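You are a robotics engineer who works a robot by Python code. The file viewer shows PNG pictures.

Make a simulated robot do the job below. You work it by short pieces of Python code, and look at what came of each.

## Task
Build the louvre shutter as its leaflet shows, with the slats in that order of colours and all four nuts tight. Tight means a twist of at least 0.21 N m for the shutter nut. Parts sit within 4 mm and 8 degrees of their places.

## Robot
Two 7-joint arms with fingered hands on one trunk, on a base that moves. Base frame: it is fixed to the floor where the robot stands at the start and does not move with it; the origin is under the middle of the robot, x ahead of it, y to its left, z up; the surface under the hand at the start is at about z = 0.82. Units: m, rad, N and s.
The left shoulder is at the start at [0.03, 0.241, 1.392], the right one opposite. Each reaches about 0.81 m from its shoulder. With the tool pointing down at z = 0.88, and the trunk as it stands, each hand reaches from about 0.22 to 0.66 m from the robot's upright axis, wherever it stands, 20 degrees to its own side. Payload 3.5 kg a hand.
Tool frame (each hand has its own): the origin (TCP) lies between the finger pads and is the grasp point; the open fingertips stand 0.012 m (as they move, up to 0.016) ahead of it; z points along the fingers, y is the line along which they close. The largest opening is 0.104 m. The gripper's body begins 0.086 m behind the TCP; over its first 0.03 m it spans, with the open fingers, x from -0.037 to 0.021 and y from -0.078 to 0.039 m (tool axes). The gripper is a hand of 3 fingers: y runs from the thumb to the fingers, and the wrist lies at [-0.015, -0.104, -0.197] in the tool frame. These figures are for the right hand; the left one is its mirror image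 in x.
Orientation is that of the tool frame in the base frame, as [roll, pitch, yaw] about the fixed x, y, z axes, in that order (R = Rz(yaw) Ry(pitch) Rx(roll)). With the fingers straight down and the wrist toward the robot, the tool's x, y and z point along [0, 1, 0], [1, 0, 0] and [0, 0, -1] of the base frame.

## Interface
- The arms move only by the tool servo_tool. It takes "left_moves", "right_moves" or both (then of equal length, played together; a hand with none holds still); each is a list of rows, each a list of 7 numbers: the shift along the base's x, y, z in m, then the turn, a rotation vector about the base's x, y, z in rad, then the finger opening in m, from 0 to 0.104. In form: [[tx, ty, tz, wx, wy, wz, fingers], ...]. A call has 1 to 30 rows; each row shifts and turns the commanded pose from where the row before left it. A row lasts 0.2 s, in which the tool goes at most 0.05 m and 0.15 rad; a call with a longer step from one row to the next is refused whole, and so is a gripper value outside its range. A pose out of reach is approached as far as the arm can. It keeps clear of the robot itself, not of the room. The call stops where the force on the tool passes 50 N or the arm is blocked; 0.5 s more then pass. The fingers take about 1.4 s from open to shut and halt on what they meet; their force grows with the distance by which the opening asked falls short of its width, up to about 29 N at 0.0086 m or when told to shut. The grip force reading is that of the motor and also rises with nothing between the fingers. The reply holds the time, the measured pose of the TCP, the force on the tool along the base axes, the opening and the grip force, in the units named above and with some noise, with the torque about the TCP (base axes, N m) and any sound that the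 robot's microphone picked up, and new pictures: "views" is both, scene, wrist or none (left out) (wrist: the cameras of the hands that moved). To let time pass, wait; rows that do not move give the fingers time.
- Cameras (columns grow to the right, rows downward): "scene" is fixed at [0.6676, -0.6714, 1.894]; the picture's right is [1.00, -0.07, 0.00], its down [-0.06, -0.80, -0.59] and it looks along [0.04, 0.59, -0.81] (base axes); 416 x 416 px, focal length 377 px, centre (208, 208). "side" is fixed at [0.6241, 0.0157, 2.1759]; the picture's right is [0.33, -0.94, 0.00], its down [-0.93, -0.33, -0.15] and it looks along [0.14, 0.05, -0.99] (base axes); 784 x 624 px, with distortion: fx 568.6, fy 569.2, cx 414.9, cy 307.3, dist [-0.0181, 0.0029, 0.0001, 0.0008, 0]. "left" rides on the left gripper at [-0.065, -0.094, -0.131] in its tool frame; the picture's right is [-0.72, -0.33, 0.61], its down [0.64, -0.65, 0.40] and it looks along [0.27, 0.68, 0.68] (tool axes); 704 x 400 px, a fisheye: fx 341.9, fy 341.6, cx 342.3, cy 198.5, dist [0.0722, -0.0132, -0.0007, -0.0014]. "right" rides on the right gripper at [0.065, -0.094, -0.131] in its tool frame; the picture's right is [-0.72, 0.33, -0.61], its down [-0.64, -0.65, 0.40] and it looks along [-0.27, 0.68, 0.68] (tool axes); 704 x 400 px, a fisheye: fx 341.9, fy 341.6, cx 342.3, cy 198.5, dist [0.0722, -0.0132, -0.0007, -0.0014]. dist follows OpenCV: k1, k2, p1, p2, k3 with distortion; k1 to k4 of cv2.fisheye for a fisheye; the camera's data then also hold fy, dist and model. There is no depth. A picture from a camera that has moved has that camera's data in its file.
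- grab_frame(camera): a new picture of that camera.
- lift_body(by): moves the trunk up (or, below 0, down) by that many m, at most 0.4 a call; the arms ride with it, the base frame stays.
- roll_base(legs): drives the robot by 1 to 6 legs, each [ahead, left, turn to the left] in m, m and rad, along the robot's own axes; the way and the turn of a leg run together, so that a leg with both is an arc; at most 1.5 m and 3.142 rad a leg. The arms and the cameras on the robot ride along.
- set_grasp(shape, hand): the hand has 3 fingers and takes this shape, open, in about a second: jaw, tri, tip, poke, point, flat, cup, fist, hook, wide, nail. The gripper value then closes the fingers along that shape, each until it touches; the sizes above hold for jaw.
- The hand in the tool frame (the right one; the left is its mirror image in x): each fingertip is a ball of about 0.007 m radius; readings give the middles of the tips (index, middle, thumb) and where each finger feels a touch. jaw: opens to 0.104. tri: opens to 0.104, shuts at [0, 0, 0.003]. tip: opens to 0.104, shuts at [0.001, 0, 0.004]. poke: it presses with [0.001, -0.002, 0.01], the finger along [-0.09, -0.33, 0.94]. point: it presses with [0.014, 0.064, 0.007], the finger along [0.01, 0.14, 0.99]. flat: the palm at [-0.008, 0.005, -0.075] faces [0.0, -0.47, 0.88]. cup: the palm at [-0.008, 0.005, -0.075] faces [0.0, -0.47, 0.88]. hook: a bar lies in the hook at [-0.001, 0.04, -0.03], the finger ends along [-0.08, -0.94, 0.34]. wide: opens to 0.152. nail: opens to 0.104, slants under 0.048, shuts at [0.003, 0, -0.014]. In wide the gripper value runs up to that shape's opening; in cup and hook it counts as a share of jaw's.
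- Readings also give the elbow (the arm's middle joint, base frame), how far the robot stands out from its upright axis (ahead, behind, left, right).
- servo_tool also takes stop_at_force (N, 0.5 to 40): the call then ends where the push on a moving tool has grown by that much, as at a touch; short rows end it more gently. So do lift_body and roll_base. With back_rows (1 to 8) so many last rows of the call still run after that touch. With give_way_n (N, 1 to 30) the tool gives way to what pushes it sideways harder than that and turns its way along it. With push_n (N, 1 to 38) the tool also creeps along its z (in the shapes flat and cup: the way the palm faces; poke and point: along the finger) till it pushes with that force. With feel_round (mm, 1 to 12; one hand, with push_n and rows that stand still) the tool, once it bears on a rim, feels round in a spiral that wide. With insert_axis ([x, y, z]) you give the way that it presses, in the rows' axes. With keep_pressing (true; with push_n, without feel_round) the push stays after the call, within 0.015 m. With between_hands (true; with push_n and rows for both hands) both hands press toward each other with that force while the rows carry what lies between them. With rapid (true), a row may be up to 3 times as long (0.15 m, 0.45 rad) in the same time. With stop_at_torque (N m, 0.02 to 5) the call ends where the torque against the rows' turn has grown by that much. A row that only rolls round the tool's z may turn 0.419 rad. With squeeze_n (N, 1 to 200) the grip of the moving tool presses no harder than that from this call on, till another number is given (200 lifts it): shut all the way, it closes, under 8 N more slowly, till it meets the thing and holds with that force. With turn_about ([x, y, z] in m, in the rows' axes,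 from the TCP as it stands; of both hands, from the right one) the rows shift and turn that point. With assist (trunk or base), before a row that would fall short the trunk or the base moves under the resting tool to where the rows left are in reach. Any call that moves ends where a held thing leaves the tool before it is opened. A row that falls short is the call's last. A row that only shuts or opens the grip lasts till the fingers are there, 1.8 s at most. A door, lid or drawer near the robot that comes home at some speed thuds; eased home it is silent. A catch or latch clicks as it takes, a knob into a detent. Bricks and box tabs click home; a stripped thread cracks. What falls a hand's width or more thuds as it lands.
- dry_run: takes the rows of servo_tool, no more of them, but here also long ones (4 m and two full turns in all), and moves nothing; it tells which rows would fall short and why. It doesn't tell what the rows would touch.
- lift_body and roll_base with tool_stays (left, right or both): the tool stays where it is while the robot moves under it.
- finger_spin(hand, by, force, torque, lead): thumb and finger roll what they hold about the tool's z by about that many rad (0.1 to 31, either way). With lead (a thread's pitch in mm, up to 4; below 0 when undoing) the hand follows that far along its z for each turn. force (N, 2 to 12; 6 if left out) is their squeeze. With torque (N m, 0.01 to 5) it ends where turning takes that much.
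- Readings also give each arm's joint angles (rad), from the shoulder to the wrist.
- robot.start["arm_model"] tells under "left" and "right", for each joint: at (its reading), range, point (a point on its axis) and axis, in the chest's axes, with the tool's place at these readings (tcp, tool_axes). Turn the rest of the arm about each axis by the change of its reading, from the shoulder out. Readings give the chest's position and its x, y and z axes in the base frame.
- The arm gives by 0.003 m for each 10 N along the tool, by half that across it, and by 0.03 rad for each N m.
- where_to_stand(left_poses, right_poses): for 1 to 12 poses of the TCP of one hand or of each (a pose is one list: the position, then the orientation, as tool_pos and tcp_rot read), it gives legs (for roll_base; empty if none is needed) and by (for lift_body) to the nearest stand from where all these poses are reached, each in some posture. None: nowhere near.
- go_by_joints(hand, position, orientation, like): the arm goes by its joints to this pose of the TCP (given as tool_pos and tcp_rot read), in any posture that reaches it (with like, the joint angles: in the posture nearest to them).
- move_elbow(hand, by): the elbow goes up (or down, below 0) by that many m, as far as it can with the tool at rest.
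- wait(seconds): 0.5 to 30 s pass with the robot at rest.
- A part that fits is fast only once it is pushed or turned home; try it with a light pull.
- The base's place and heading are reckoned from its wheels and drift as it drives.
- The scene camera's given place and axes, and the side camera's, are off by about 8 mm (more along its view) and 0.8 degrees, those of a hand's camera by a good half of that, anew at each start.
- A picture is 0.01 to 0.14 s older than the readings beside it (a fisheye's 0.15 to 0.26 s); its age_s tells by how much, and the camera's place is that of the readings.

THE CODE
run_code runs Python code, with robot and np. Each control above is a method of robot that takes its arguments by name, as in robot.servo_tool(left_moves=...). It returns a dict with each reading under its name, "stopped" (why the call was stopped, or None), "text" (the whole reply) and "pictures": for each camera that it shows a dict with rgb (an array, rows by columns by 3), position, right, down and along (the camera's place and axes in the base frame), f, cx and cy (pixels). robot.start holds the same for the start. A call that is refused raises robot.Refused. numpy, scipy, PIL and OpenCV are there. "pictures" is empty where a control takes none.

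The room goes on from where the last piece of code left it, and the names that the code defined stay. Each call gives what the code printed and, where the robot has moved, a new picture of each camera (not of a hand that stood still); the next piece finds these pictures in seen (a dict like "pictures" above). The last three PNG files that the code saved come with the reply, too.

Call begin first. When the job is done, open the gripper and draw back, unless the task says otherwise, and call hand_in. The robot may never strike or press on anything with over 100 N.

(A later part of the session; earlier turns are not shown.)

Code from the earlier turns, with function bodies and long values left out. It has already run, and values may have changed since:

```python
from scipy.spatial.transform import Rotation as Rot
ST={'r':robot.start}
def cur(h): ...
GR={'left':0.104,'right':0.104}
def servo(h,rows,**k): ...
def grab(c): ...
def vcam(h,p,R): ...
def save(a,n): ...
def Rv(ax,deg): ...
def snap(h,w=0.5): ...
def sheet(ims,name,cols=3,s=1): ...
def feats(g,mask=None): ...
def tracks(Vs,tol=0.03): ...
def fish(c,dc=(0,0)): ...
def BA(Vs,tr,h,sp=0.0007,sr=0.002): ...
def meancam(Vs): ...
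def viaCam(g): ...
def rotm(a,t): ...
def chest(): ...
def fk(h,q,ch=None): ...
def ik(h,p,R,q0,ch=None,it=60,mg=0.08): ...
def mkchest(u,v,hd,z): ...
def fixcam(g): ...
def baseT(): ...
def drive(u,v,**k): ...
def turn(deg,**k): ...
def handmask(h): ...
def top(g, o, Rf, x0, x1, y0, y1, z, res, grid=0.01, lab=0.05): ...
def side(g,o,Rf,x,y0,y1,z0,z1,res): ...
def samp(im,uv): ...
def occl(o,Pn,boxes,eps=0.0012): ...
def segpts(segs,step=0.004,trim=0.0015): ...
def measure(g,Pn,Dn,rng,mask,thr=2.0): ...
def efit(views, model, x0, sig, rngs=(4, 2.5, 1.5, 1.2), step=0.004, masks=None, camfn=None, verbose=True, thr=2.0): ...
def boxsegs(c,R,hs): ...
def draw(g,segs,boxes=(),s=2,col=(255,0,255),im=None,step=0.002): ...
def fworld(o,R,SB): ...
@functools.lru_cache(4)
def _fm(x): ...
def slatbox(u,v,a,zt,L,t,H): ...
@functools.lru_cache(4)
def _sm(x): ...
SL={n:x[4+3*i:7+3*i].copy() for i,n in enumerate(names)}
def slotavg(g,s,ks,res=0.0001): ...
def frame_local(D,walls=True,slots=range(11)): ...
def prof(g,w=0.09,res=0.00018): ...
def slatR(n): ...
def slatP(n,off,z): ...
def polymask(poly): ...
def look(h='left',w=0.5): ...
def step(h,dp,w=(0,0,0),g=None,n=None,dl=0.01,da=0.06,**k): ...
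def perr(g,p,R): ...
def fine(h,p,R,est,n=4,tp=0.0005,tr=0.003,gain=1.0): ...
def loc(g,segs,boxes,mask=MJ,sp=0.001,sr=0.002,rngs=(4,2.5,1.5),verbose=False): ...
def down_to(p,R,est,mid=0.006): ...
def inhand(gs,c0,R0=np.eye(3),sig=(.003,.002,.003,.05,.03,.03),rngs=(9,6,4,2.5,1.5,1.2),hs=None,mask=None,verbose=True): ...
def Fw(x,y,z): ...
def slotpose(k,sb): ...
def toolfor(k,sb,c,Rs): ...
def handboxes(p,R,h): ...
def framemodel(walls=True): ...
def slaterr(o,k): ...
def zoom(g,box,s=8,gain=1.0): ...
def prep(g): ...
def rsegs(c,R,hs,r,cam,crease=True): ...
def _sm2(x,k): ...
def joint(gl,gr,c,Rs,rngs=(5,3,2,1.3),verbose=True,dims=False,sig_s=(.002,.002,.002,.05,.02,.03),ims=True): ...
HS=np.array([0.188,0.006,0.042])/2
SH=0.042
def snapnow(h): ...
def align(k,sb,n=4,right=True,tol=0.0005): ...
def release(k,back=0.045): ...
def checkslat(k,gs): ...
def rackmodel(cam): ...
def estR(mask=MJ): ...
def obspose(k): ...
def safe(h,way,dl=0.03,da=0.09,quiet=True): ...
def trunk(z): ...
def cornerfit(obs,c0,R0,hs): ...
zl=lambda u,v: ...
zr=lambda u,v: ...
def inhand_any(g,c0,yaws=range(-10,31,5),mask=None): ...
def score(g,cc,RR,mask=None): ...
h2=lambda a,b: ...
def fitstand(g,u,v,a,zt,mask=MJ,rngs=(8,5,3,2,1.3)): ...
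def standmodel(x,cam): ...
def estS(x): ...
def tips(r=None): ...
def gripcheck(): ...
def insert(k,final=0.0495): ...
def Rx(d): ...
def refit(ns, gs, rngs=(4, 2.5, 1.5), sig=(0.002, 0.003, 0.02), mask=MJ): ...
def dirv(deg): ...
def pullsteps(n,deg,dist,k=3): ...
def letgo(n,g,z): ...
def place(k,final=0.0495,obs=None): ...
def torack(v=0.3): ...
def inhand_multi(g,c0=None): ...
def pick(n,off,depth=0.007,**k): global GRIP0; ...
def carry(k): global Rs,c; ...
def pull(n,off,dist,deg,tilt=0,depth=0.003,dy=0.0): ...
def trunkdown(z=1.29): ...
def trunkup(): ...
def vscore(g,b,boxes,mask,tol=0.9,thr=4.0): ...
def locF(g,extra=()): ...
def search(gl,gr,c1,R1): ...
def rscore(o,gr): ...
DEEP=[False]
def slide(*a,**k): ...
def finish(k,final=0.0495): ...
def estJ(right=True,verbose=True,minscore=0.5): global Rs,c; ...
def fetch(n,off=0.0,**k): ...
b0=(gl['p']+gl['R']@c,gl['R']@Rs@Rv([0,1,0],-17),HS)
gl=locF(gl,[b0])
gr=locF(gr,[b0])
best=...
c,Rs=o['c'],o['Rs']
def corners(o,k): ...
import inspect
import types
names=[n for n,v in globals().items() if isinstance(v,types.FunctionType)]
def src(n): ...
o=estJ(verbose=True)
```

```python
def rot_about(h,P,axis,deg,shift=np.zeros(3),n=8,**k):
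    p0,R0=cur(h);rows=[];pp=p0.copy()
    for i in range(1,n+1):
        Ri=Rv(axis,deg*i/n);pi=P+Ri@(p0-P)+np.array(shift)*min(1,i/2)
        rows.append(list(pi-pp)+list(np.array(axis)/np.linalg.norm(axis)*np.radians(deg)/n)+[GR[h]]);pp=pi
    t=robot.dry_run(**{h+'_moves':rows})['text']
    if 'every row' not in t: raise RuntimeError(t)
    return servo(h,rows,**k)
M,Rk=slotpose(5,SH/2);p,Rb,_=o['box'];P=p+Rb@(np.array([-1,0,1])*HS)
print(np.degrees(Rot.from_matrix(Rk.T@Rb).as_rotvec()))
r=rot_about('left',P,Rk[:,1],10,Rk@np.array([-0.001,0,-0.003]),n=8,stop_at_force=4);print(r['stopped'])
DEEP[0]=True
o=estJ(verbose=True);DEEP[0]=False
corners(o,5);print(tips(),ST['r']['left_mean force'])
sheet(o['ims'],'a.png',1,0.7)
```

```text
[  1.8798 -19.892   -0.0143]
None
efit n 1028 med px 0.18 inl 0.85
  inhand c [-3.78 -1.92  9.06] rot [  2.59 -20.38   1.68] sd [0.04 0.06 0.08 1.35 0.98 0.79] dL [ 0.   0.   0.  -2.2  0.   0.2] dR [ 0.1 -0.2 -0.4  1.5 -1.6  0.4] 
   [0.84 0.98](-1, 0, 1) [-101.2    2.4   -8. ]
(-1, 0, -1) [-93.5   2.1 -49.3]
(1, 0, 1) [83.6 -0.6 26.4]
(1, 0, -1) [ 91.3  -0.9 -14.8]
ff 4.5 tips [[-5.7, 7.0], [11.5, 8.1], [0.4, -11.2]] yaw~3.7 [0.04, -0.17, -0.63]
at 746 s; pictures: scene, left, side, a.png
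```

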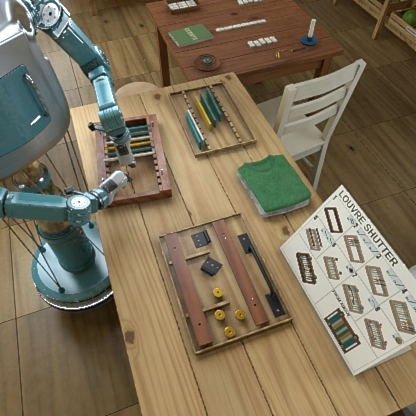

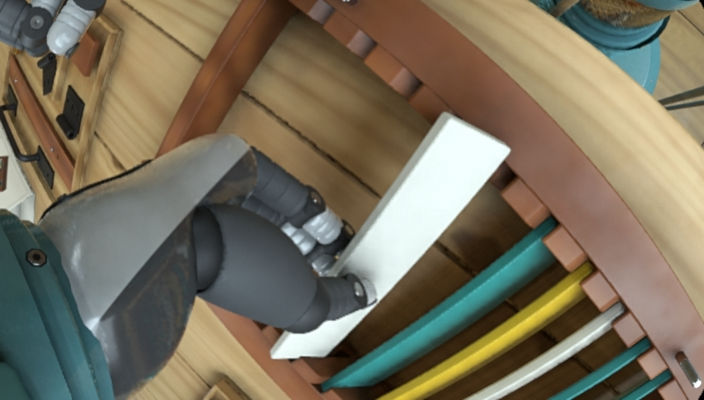

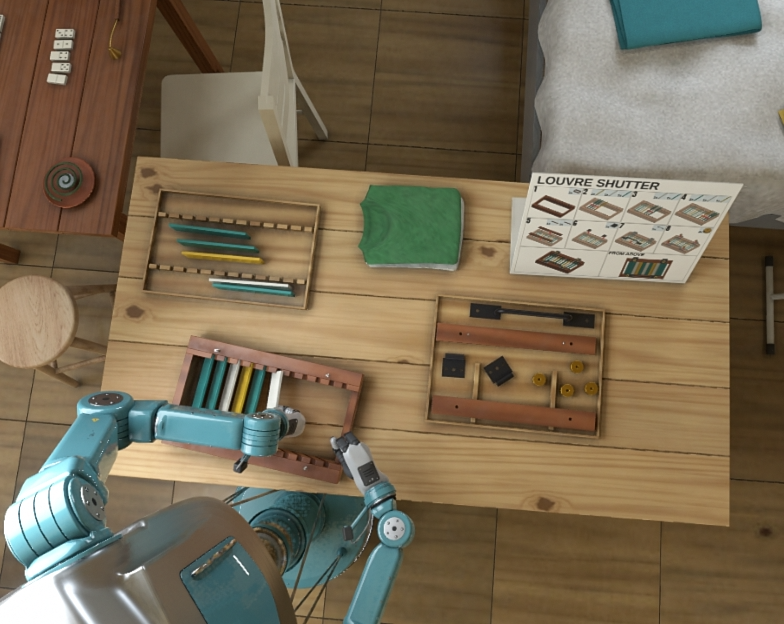

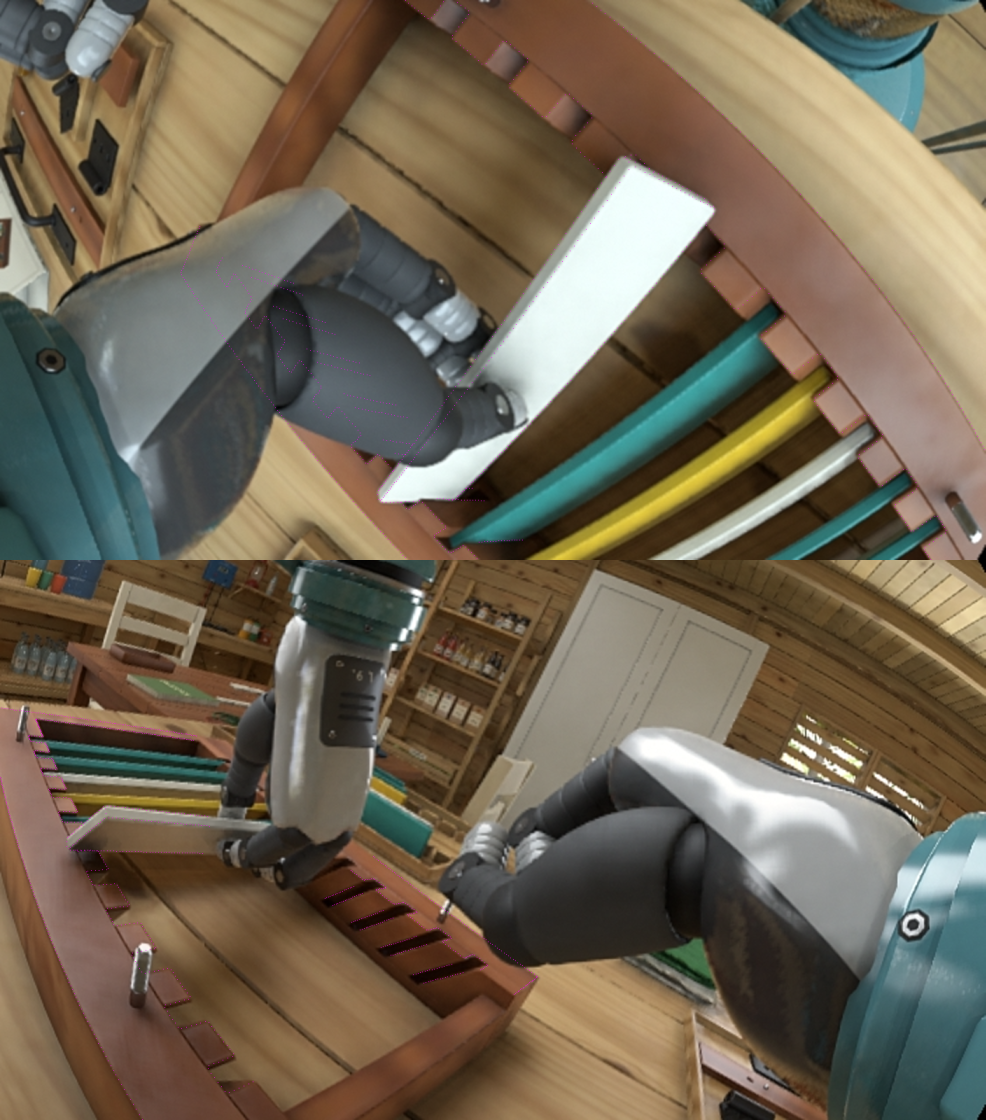

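```python
def toolfor2(k,xn,sn,tilt,c,Rs,nn=0.0):
    # near-bottom corner at (xn,nn,sn) in slot coords; tilt>0: far end deeper
    M,Rk=slotpose(k,SH/2);Rb=Rk@Rv([0,1,0],-tilt);P=M+Rk@np.array([xn,nn,sn]);p=P-Rb@(np.array([-1,0,1])*HS);Rt=Rb@Rs.T;return p-Rt@c,Rt
def cor(o,k,pr=True):
    M,R=slotpose(k,SH/2);p,Rb,_=o['box'];e=np.array([R.T@(p+Rb@(np.array(s)*HS)-M) for s in ((-1,0,1),(1,0,1))])
    a=np.degrees(Rot.from_matrix(R.T@Rb).as_rotvec())
    if pr: print('  near',(e[0]*1000).round(1),'far',(e[1]*1000).round(1),'roll %.1f'%a[0],'inhand',(c*1000).round(1),np.degrees(Rot.from_matrix(Rs).as_rotvec()).round(1),'F',(R.T@np.array(ST['r']['left_mean force'])).round(1))
    return e
dp,w=perr(o,*toolfor2(5,-0.0950,-0.005,4.5,c,Rs));print(dp,w)
r=step('left',dp,w,dl=0.002,da=0.02,stop_at_force=4)
o=estJ(verbose=False);e=cor(o,5)
dp,w=perr(o,*toolfor2(5,-0.0938,-0.003,4.0,c,Rs));r=step('left',dp,w,dl=0.002,da=0.02,stop_at_force=4)
o=estJ(verbose=False);e=cor(o,5)
sheet(o['ims'],'a.png',1,1)
```

```text
[ 0.0047 -0.0037  0.006 ] [ 0.0124 -0.0693 -0.0808]
   [0.82 0.94]  near [-94.2   2.   -4.7] far [93.1 -0.8 11.6] roll -0.6 inhand [-3.9 -1.8  9.1] [  2.4 -20.8   0.8] F [0.3 0.9 0.3]
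   [0.81 0.95]  near [-93.5  -0.2  -3.5] far [94.2 -0.7  8.1] roll 0.9 inhand [-3.8 -2.1  8.4] [  3.1 -20.6   1. ] F [-0.8  0.4  0.4]
at 750 s; pictures: scene, left, side, a.png
```

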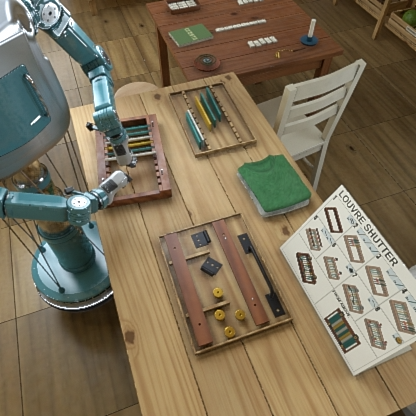

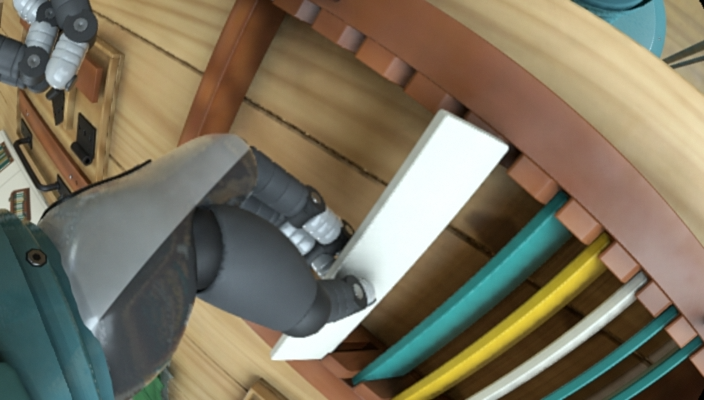

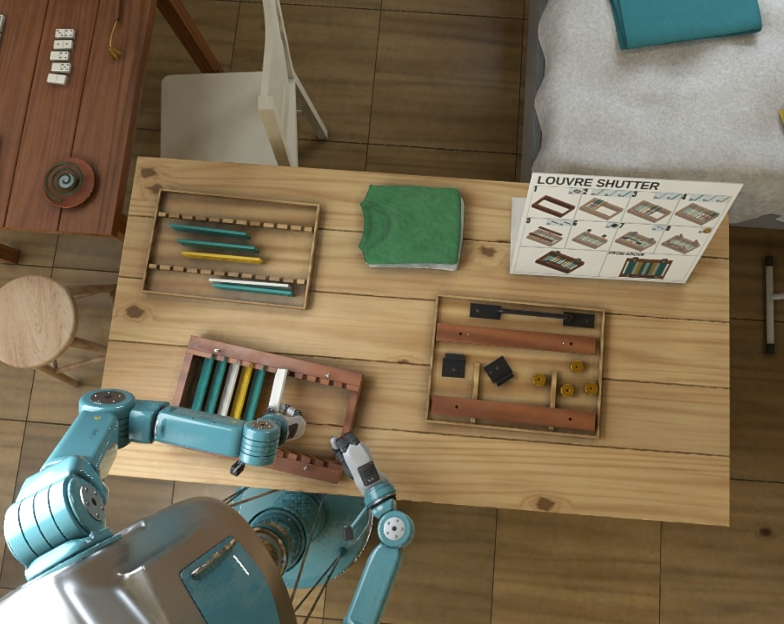

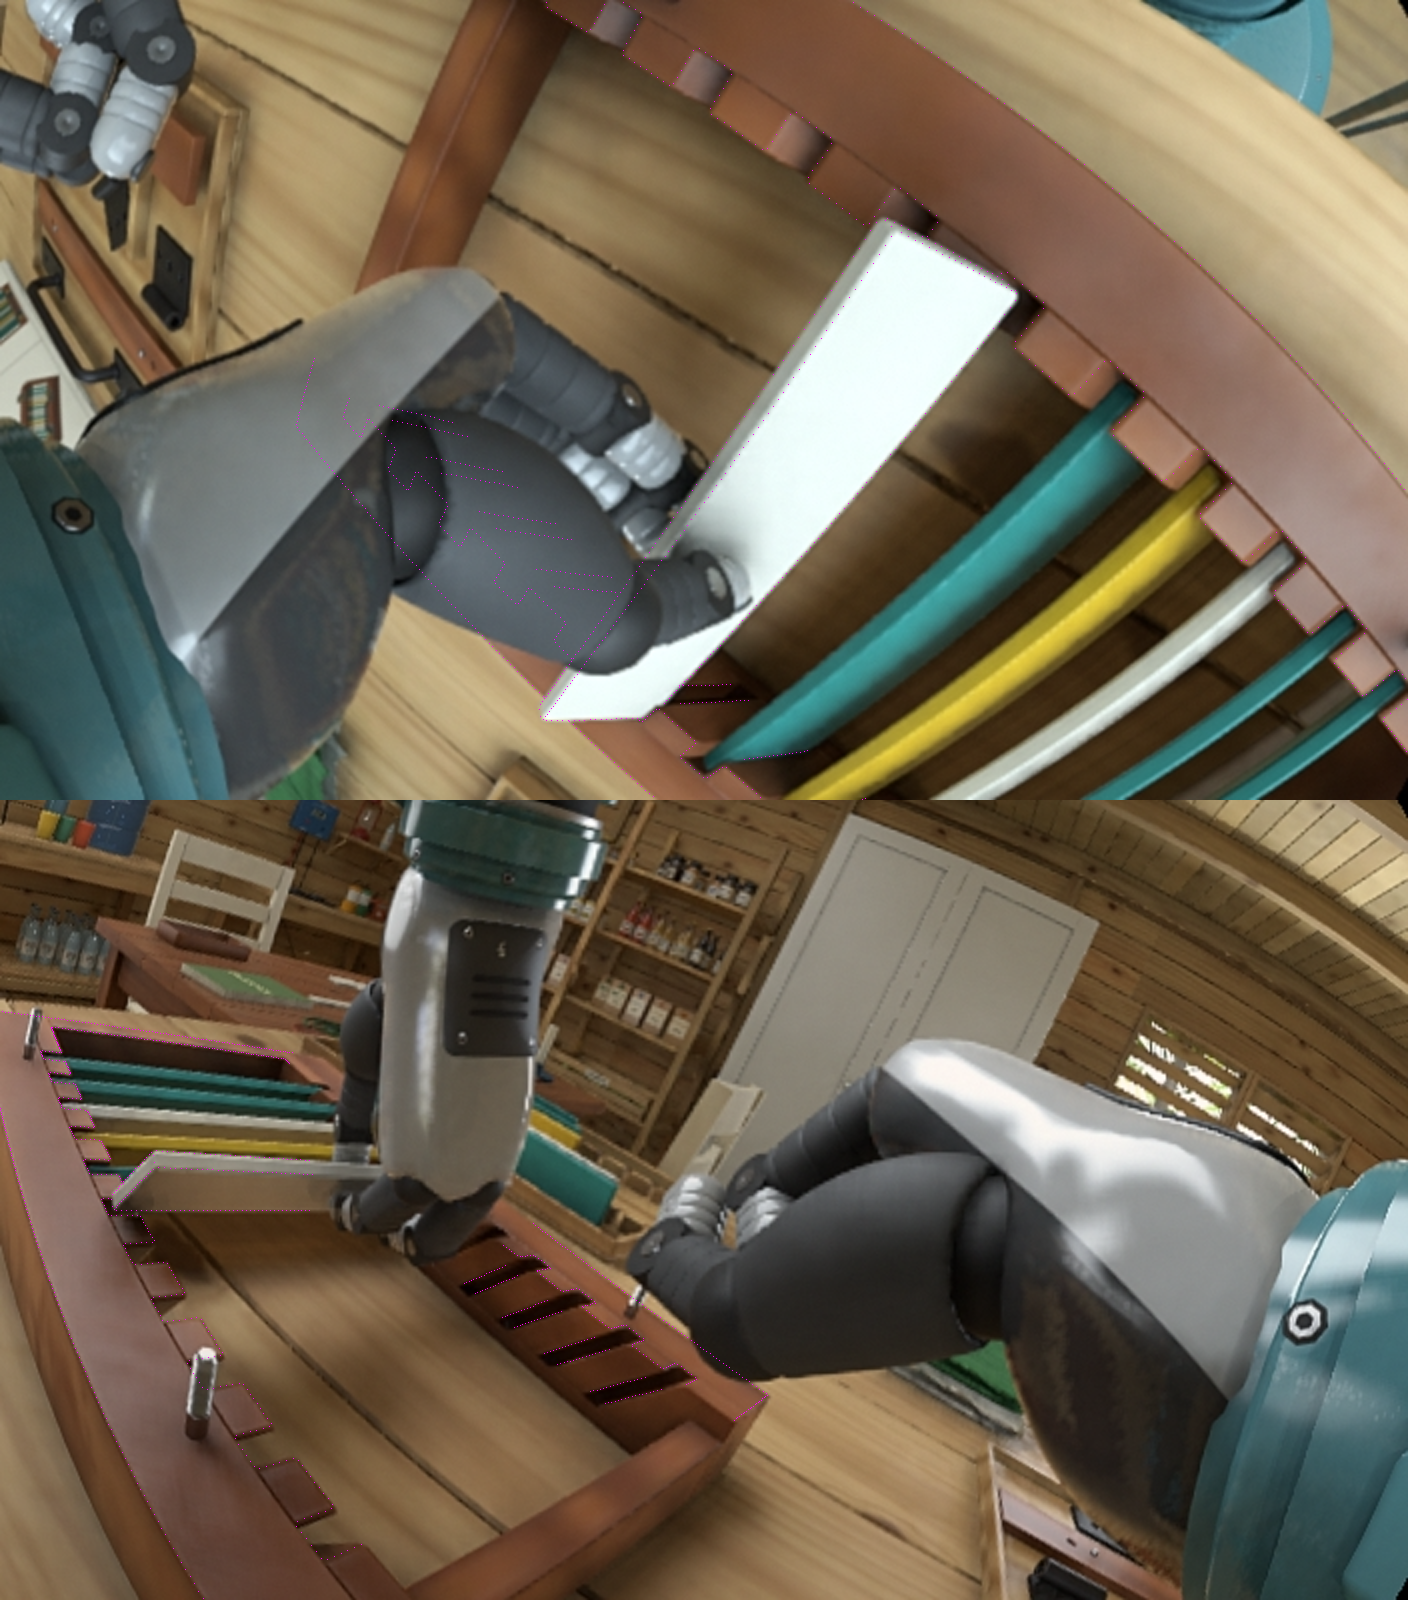

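```python
M,Rk=slotpose(5,SH/2);P=M+Rk@e[1]
r=rot_about('left',P,Rk[:,1],3.0,Rk@np.array([0,0,0.001]),n=5,stop_at_force=3.5);print(r['stopped'])
DEEP[0]=True;o=estJ(verbose=False);DEEP[0]=False;e=cor(o,5)
sheet(o['ims'],'a.png',1,0.7)
```

```text
None
   [0.86 1.00]  near [-93.2  -0.7   8.7] far [94.8 -0.7  7.8] roll 0.2 inhand [-3.7 -1.9  8.4] [  2.7 -19.8   1. ] F [-0.5  0.1 -0.1]
at 752 s; pictures: scene, left, side, a.png
```

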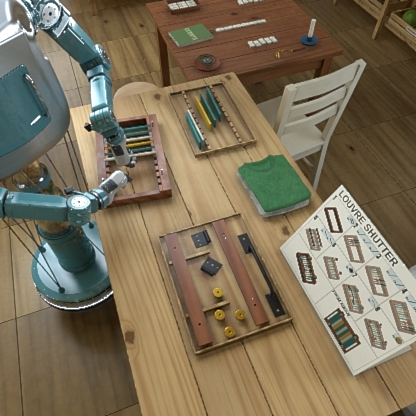

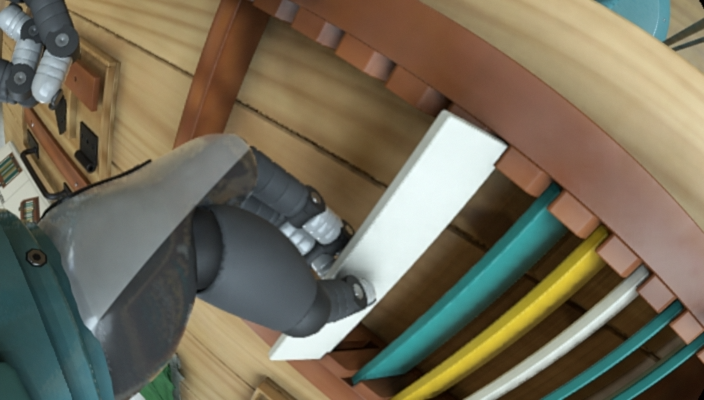

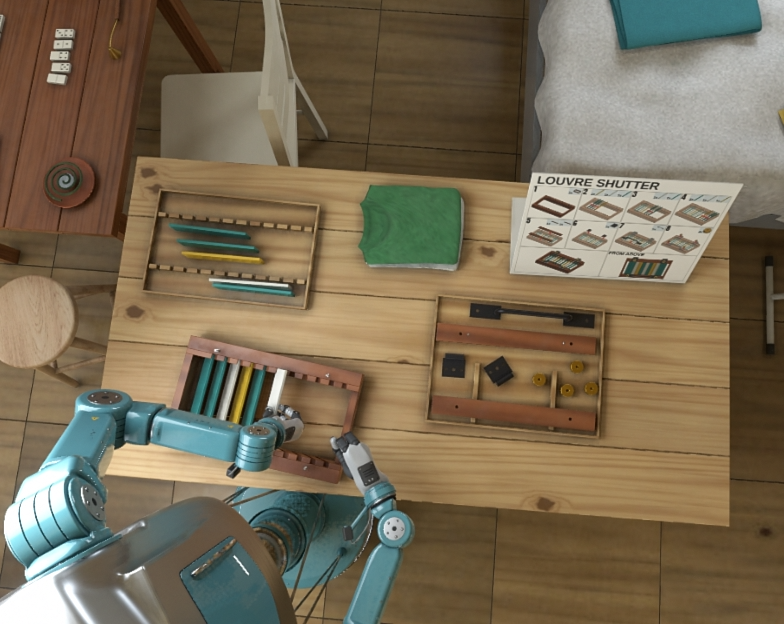

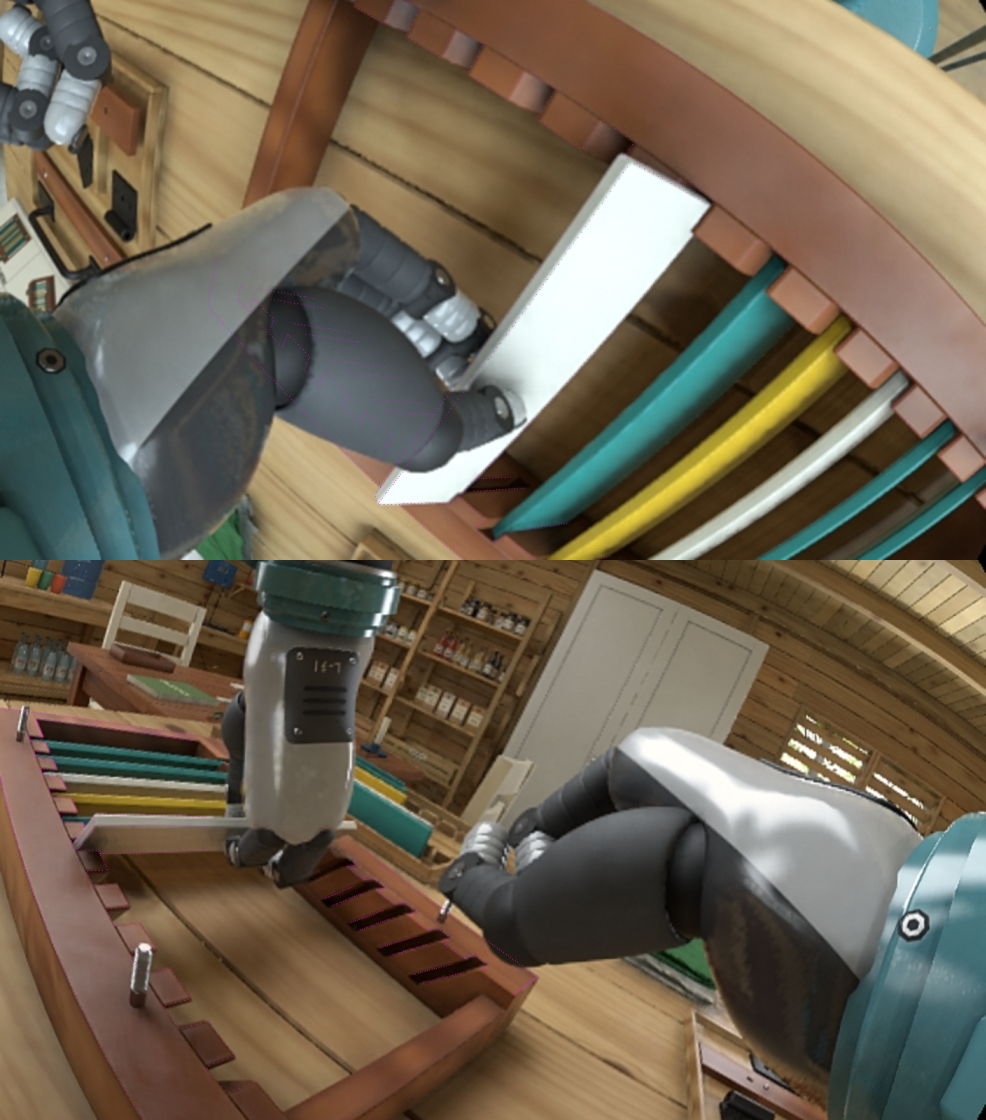

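```python
o,e,r=slide(5,o,0.022,F=4,corr=0.7);print(r['stopped'])
if e[:,2].min()>0.018 and o['score']>0.55:
    o,e,r=slide(5,o,0.037,F=4,corr=0.5);print(r['stopped'])
sheet(o['ims'],'a.png',1,0.7)
```

```text
[0.40 0.82]  slot 5: x -0.64  n(near,far) 1.60 -0.80  s 24.0 20.8  roll -0.6
   F [-1.8  0.4 -0.5] inhand [-4.8 -1.3  8.5] [  2.1 -19.    0.1] dL [-0.6  0.5 -0.5 -5.6  0.7 -0.5]
None
at 754 s; pictures: scene, left, side, a.png
```

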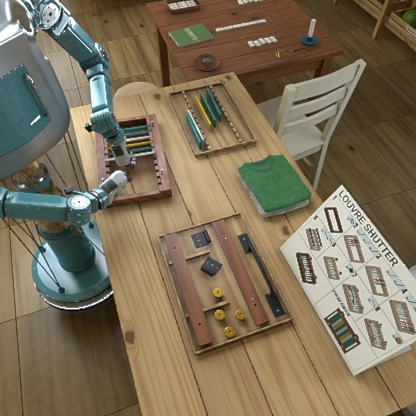

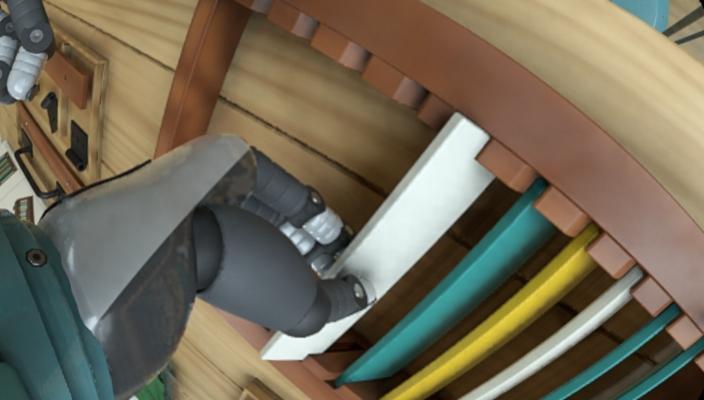

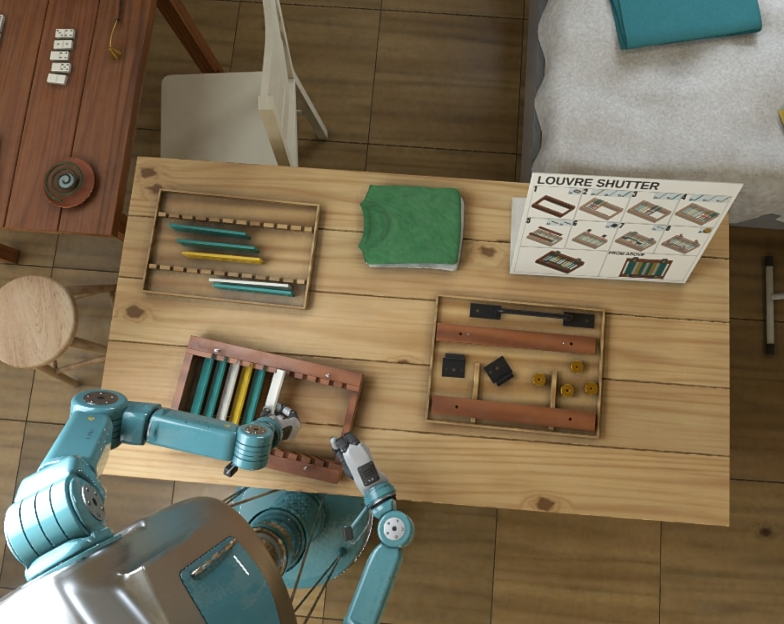

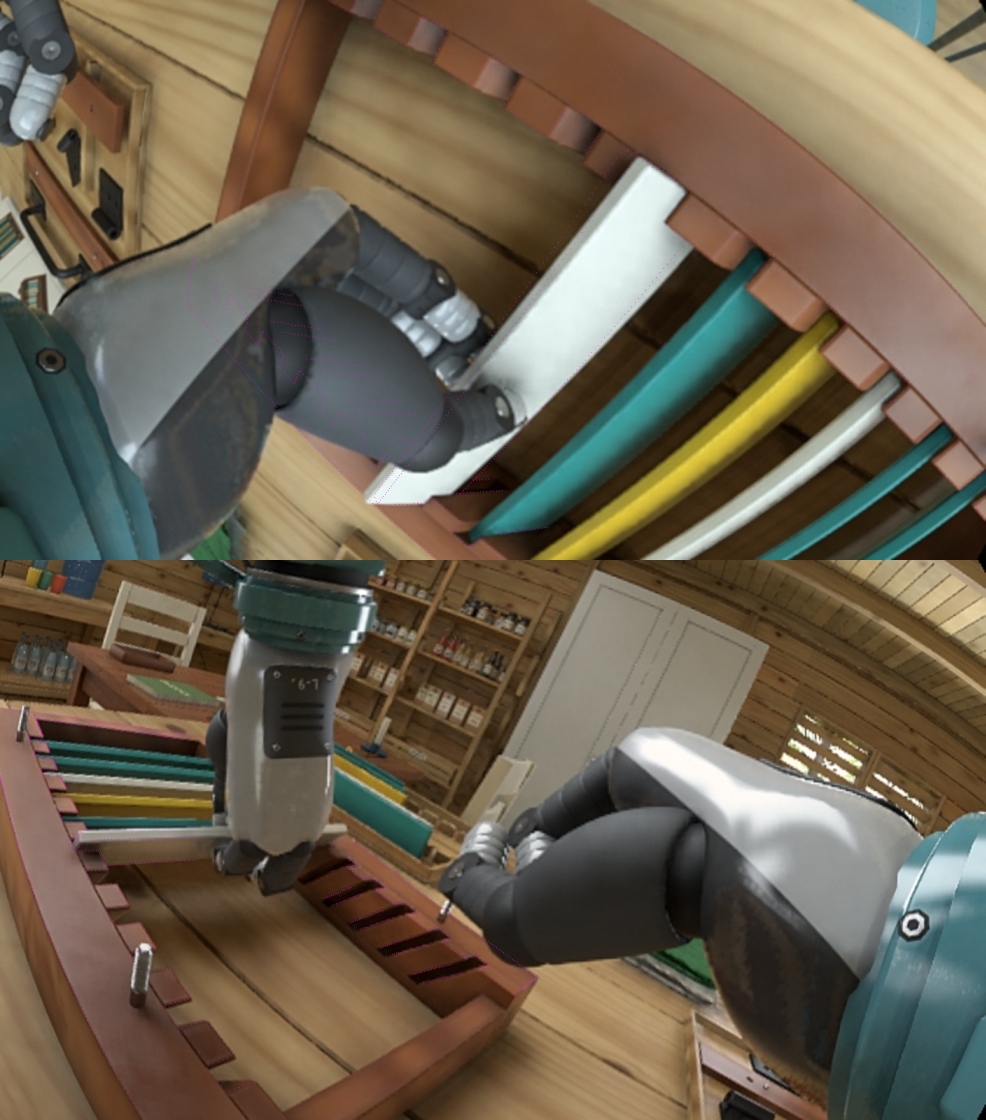

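```python
M,Rk=slotpose(5,SH/2);d=Rk[:,2]
r=step('left',d*0.005-Rk[:,0]*0.0007,dl=0.002,stop_at_force=4);print(r['stopped'],Rk.T@np.array(r['left_force']))
release(5)
ims=checkslat(5,[look(),look('right')]);sheet(ims,'a.png',1,0.7)
```

```text
None [-0.3425  1.0504  0.6851]
  slat 5 depth 46.4 tilt -0.26 deg x 0.0
at 760 s; pictures: scene, left, side, a.png
```

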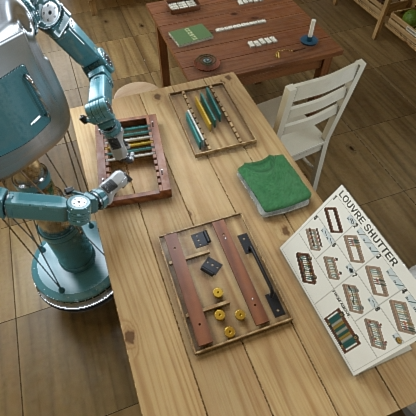

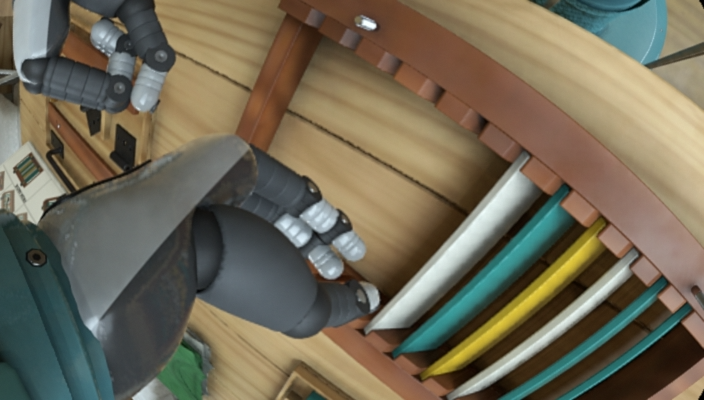

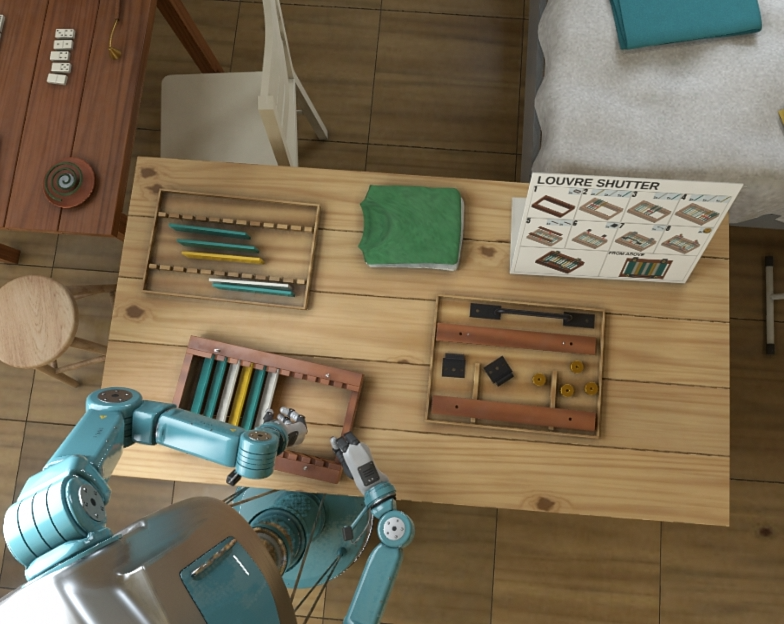

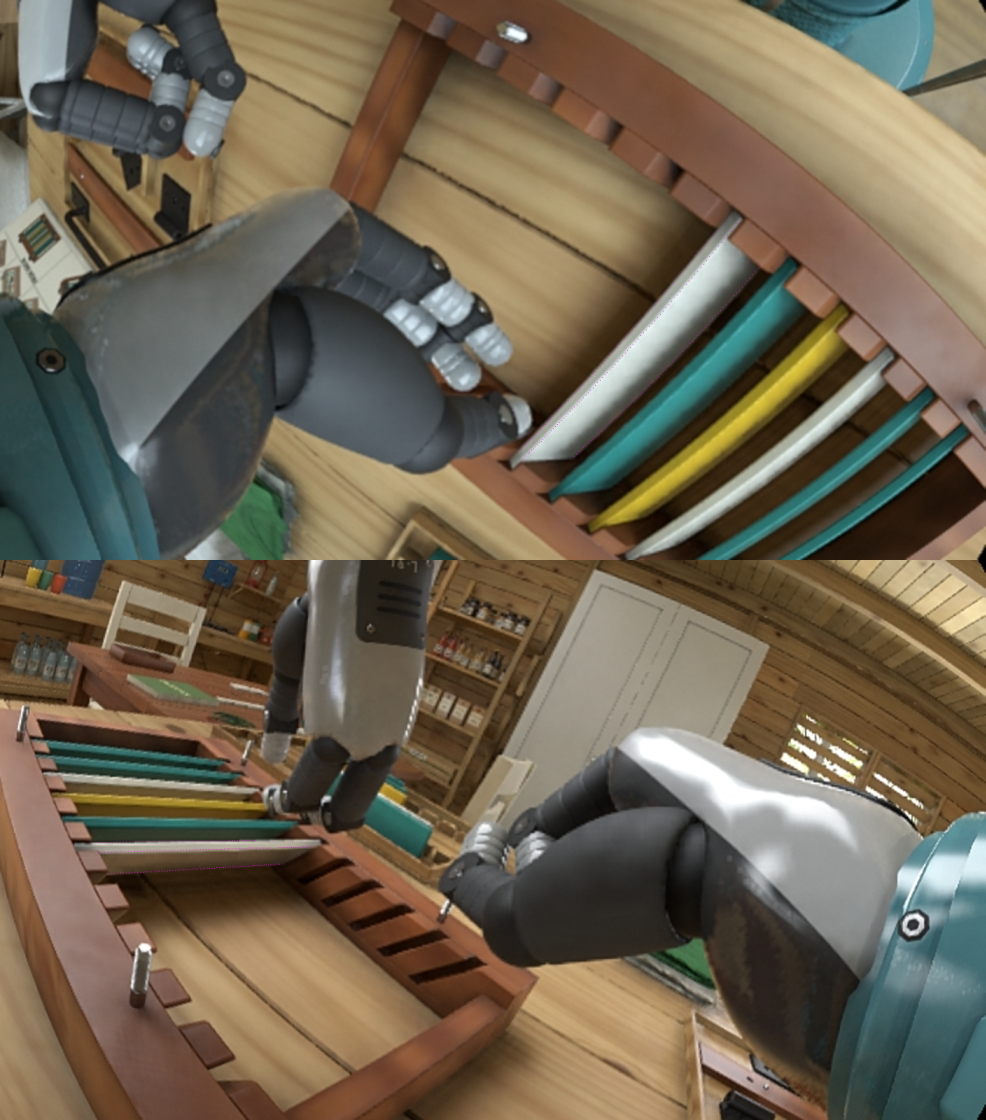

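```python
def goto2(k,o,xn,sn,tilt,gain=1.0,F=None,nn=0.0):
    dp,w=perr(o,*toolfor2(k,xn,sn,tilt,c,Rs,nn));kw=dict(stop_at_force=F) if F else {}
    r=step('left',dp*gain,w*gain,dl=0.002 if F else 0.006,da=0.02 if F else 0.03,**kw)
    o=estJ(verbose=False);return o,cor(o,k)
def insert2(k,final=0.036,stage=0):
    o=estJ(verbose=False);e=cor(o,k)
    if stage<1:
        o,e=goto2(k,o,-0.097,-0.026,4)
        for i in range(6):
            o,e=goto2(k,o,-0.0965,-0.0195,4,gain=1 if i==0 else 0.8)
            if abs(e[1,1])<0.0006 and abs(e[0,1])<0.002 and 0.089<e[1,0]<0.0932 and e[1,2]>-0.009: break
        else: raise RuntimeError('not aligned')
        o,e=goto2(k,o,-0.0955,-0.0065,4,F=3.5)
    if stage<2:
        if e[1,2]<0.003 or abs(e[1,1])>0.0013 or o['score']<0.55: sheet(o['ims'],'a.png',1);raise RuntimeError('far not in')
        for i in range(6):
            if abs(e[0,1])<0.0007 and -0.0942<e[0,0]<-0.0925 and e[0,2]>-0.007: break
            o,e=goto2(k,o,-0.0936,-0.0045,4,F=3.5,gain=1 if i==0 else 0.8)
        else: sheet(o['ims'],'a.png',1);raise RuntimeError('near not aligned')
        M,Rk=slotpose(k,SH/2);P=M+Rk@e[1];a=np.degrees((e[1,2]-e[0,2])/0.188)
        r=rot_about('left',P,Rk[:,1],a-0.5,Rk@np.array([0,0,0.001]),n=5,stop_at_force=3.5)
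        DEEP[0]=True;o=estJ(verbose=False);DEEP[0]=False;e=cor(o,k)
    if e[0,2]<0.004 or abs(e[0,1])>0.0014 or o['score']<0.55 or o['rscore']<0.6: sheet(o['ims'],'a.png',1);raise RuntimeError('near not in')
    o,e,r=slide(k,o,min(0.022,final),F=4,corr=0.7)
    if e[:,2].min()<min(0.022,final)-0.005 or o['rscore']<0.6: sheet(o['ims'],'a.png',1);raise RuntimeError('not sliding')
    s=e[:,2].mean();d=slotpose(k,0)[1][:,2]
    if final-s>0.002: r=step('left',d*(final-s),dl=0.002,stop_at_force=4);print('  last',r['stopped'],(slotpose(k,0)[1].T@np.array(r['left_force'])).round(1))
    release(k);ims=checkslat(k,[look(),look('right')]);sheet(ims,'a.png',1,0.6)
def place2(k,final=0.036,obs=None):
    step('left',[0,0,0.03],dl=0.02)
    safe('right',[obs or obspose(k)])
    carry(k);insert2(k,final)
print(SL)
fetch('D',0.0,w=0.014,depth=0.005)
```

```text
{'D': array([ 0.9513,  0.382 , -0.0612]), 'E': array([ 0.9164,  0.3572, -0.0376]), 'F': array([ 0.889 ,  0.3417, -0.0263]), 'H': array([ 0.8295,  0.2679, -0.0146]), 'I': array([ 0.8154,  0.2596, -0.0404])}
efit n 549 med px 0.12 inl 0.97
   D [951.  381.5] -3.55 moved [-0.3 -0.4]
  fine 0 [ 1.32 -0.81 -6.23] [-2.7 -0.7  2.3] dx [ 0.5 -1.1 -0.9  0.9  4.7  1.6]
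  fine 1 [ 0.   -0.27 -0.24] [-1.9 -0.2  2.6] dx [-0.2 -0.8 -0.5  0.8  4.7  1.3]
  at mid [ 0.76  0.5  -6.19] [-2.6 -1.5 -6.6]
  at end [-1.15 -0.59  0.24] [ 4.5 -4.7  1.4]
  grip ff 4.4 tips [[-6.1, 8.0], [11.6, 7.1], [0.2, -10.8]] yaw~-2.9
  picked score 0.92 [ 0.1 -1.  16.7] [-0.5  0.5 -3. ] ff 4.4 tips [[-6.1, 8.0], [11.6, 7.1], [0.2, -10.8]] yaw~-2.9
at 780 s; pictures: scene, left, side, b.png
```

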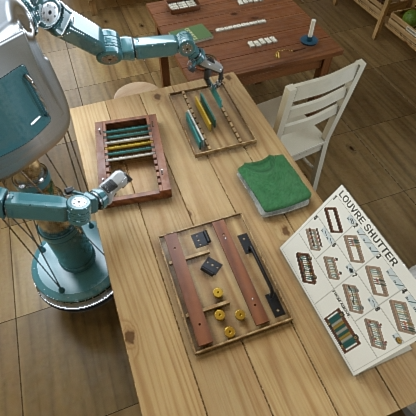

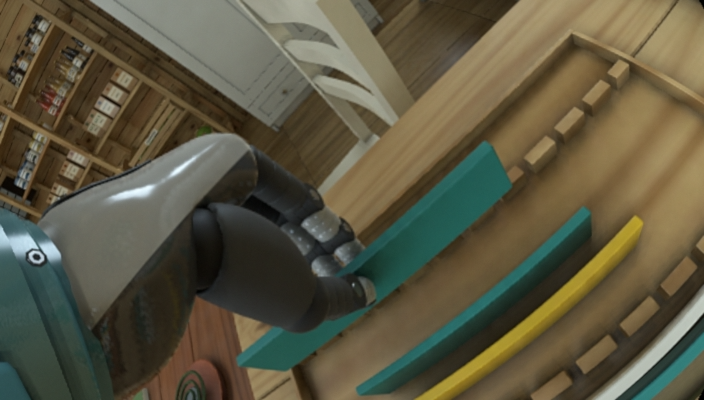

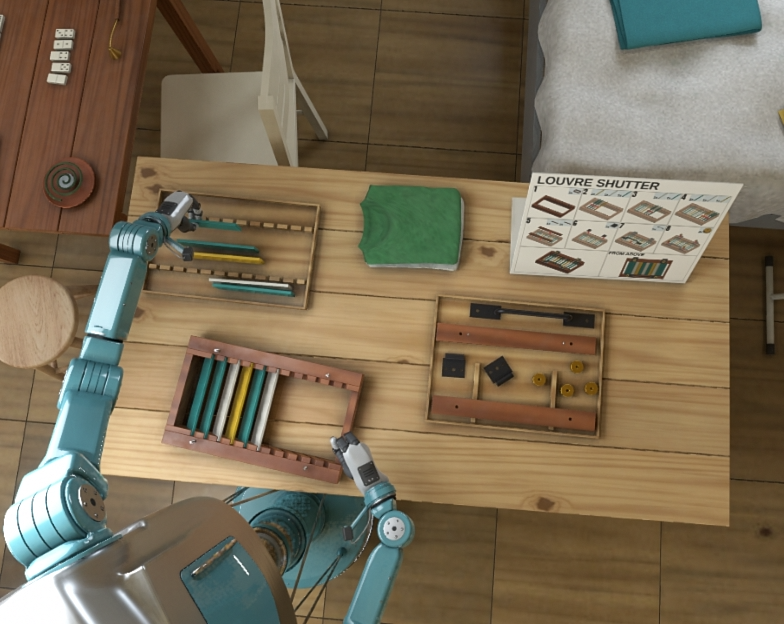

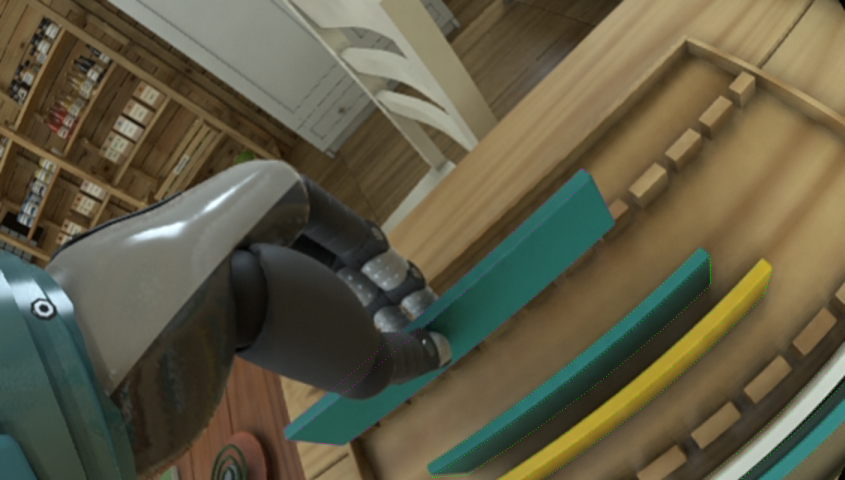

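```python
place2(6)
```

```text
move left err 0.0041 0.006 left T [0.7432 0.1401 1.0016] rpy [ 3.137 -0.002  0.783] F [ 1.1  0.  -0.7] w 0.0023 ff 5.1 q [-0.216, 0.559, 0.382, 1.977, 0.723, -1.225, -0.14]
  carry score 0.98 [-0.3 -0.3 17. ] [-0.5  0.9 -3.3]
   [1.00 0.86]  near [-92.9  -1.  -42.6] far [ 95.1  -1.5 -41.4] roll 0.5 inhand [-0.5 -0.5 16.7] [ 0.1  0.9 -3.3] F [-0.1  0.1  0.4]
   [1.00 0.91]  near [-95.4   2.8 -24.2] far [ 92.4  -3.3 -16.7] roll -0.4 inhand [-0.2 -0.4 15.9] [-0.2  2.  -5.2] F [-0.2 -0.   0.2]
   [0.99 0.90]  near [-97.9   0.9 -20.5] far [89.5  0.3 -6.4] roll 0.2 inhand [-0.1 -0.5 15.8] [-0.2  2.1 -5.2] F [-0.1  0.3  0.5]
   [0.99 0.79]  near [-95.1   1.1  -6.5] far [92.6 -0.3  5.5] roll 0.5 inhand [-0.1 -0.5 15.8] [ 0.   2.5 -5.9] F [-0.3  0.7  0.2]
   [0.99 0.86]  near [-94.3  -0.2  -3.9] far [93.3  0.1  9.3] roll 0.1 inhand [-0.1 -0.5 15.9] [ 0.4  2.4 -5.7] F [-0.1  0.1  0.3]
   [0.98 0.87]  near [-94.2  -0.3  -3.9] far [93.4  0.   9.5] roll 0.0 inhand [-0.1 -0.4 15.9] [ 0.4  2.4 -5.8] F [ 0.3 -0.  -0.1]
   [0.98 0.90]  near [-93.8  -0.5   6.8] far [94.1  0.  10.8] roll 1.3 inhand [-0.1 -0.7 15.9] [ 1.8  1.8 -5.6] F [ 0.1  0.1 -0.1]
   [0.92 0.86]  slot 6: x -0.59  n(near,far) -0.62 -0.17  s 22.1 21.7  roll 0.6
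   F [-0.1 -0.  -0.2] inhand [-0.1 -0.7 16. ] [ 2.   2.2 -5.4] dL [ 0.1  0.   0.4 -5.5  1.1 -0.8]
  last None [-1.3 -1.2 -1.8]
  slat 6 depth 38.1 tilt 2.53 deg x -0.4
at 808 s; pictures: scene, right, left, side, a.png
```

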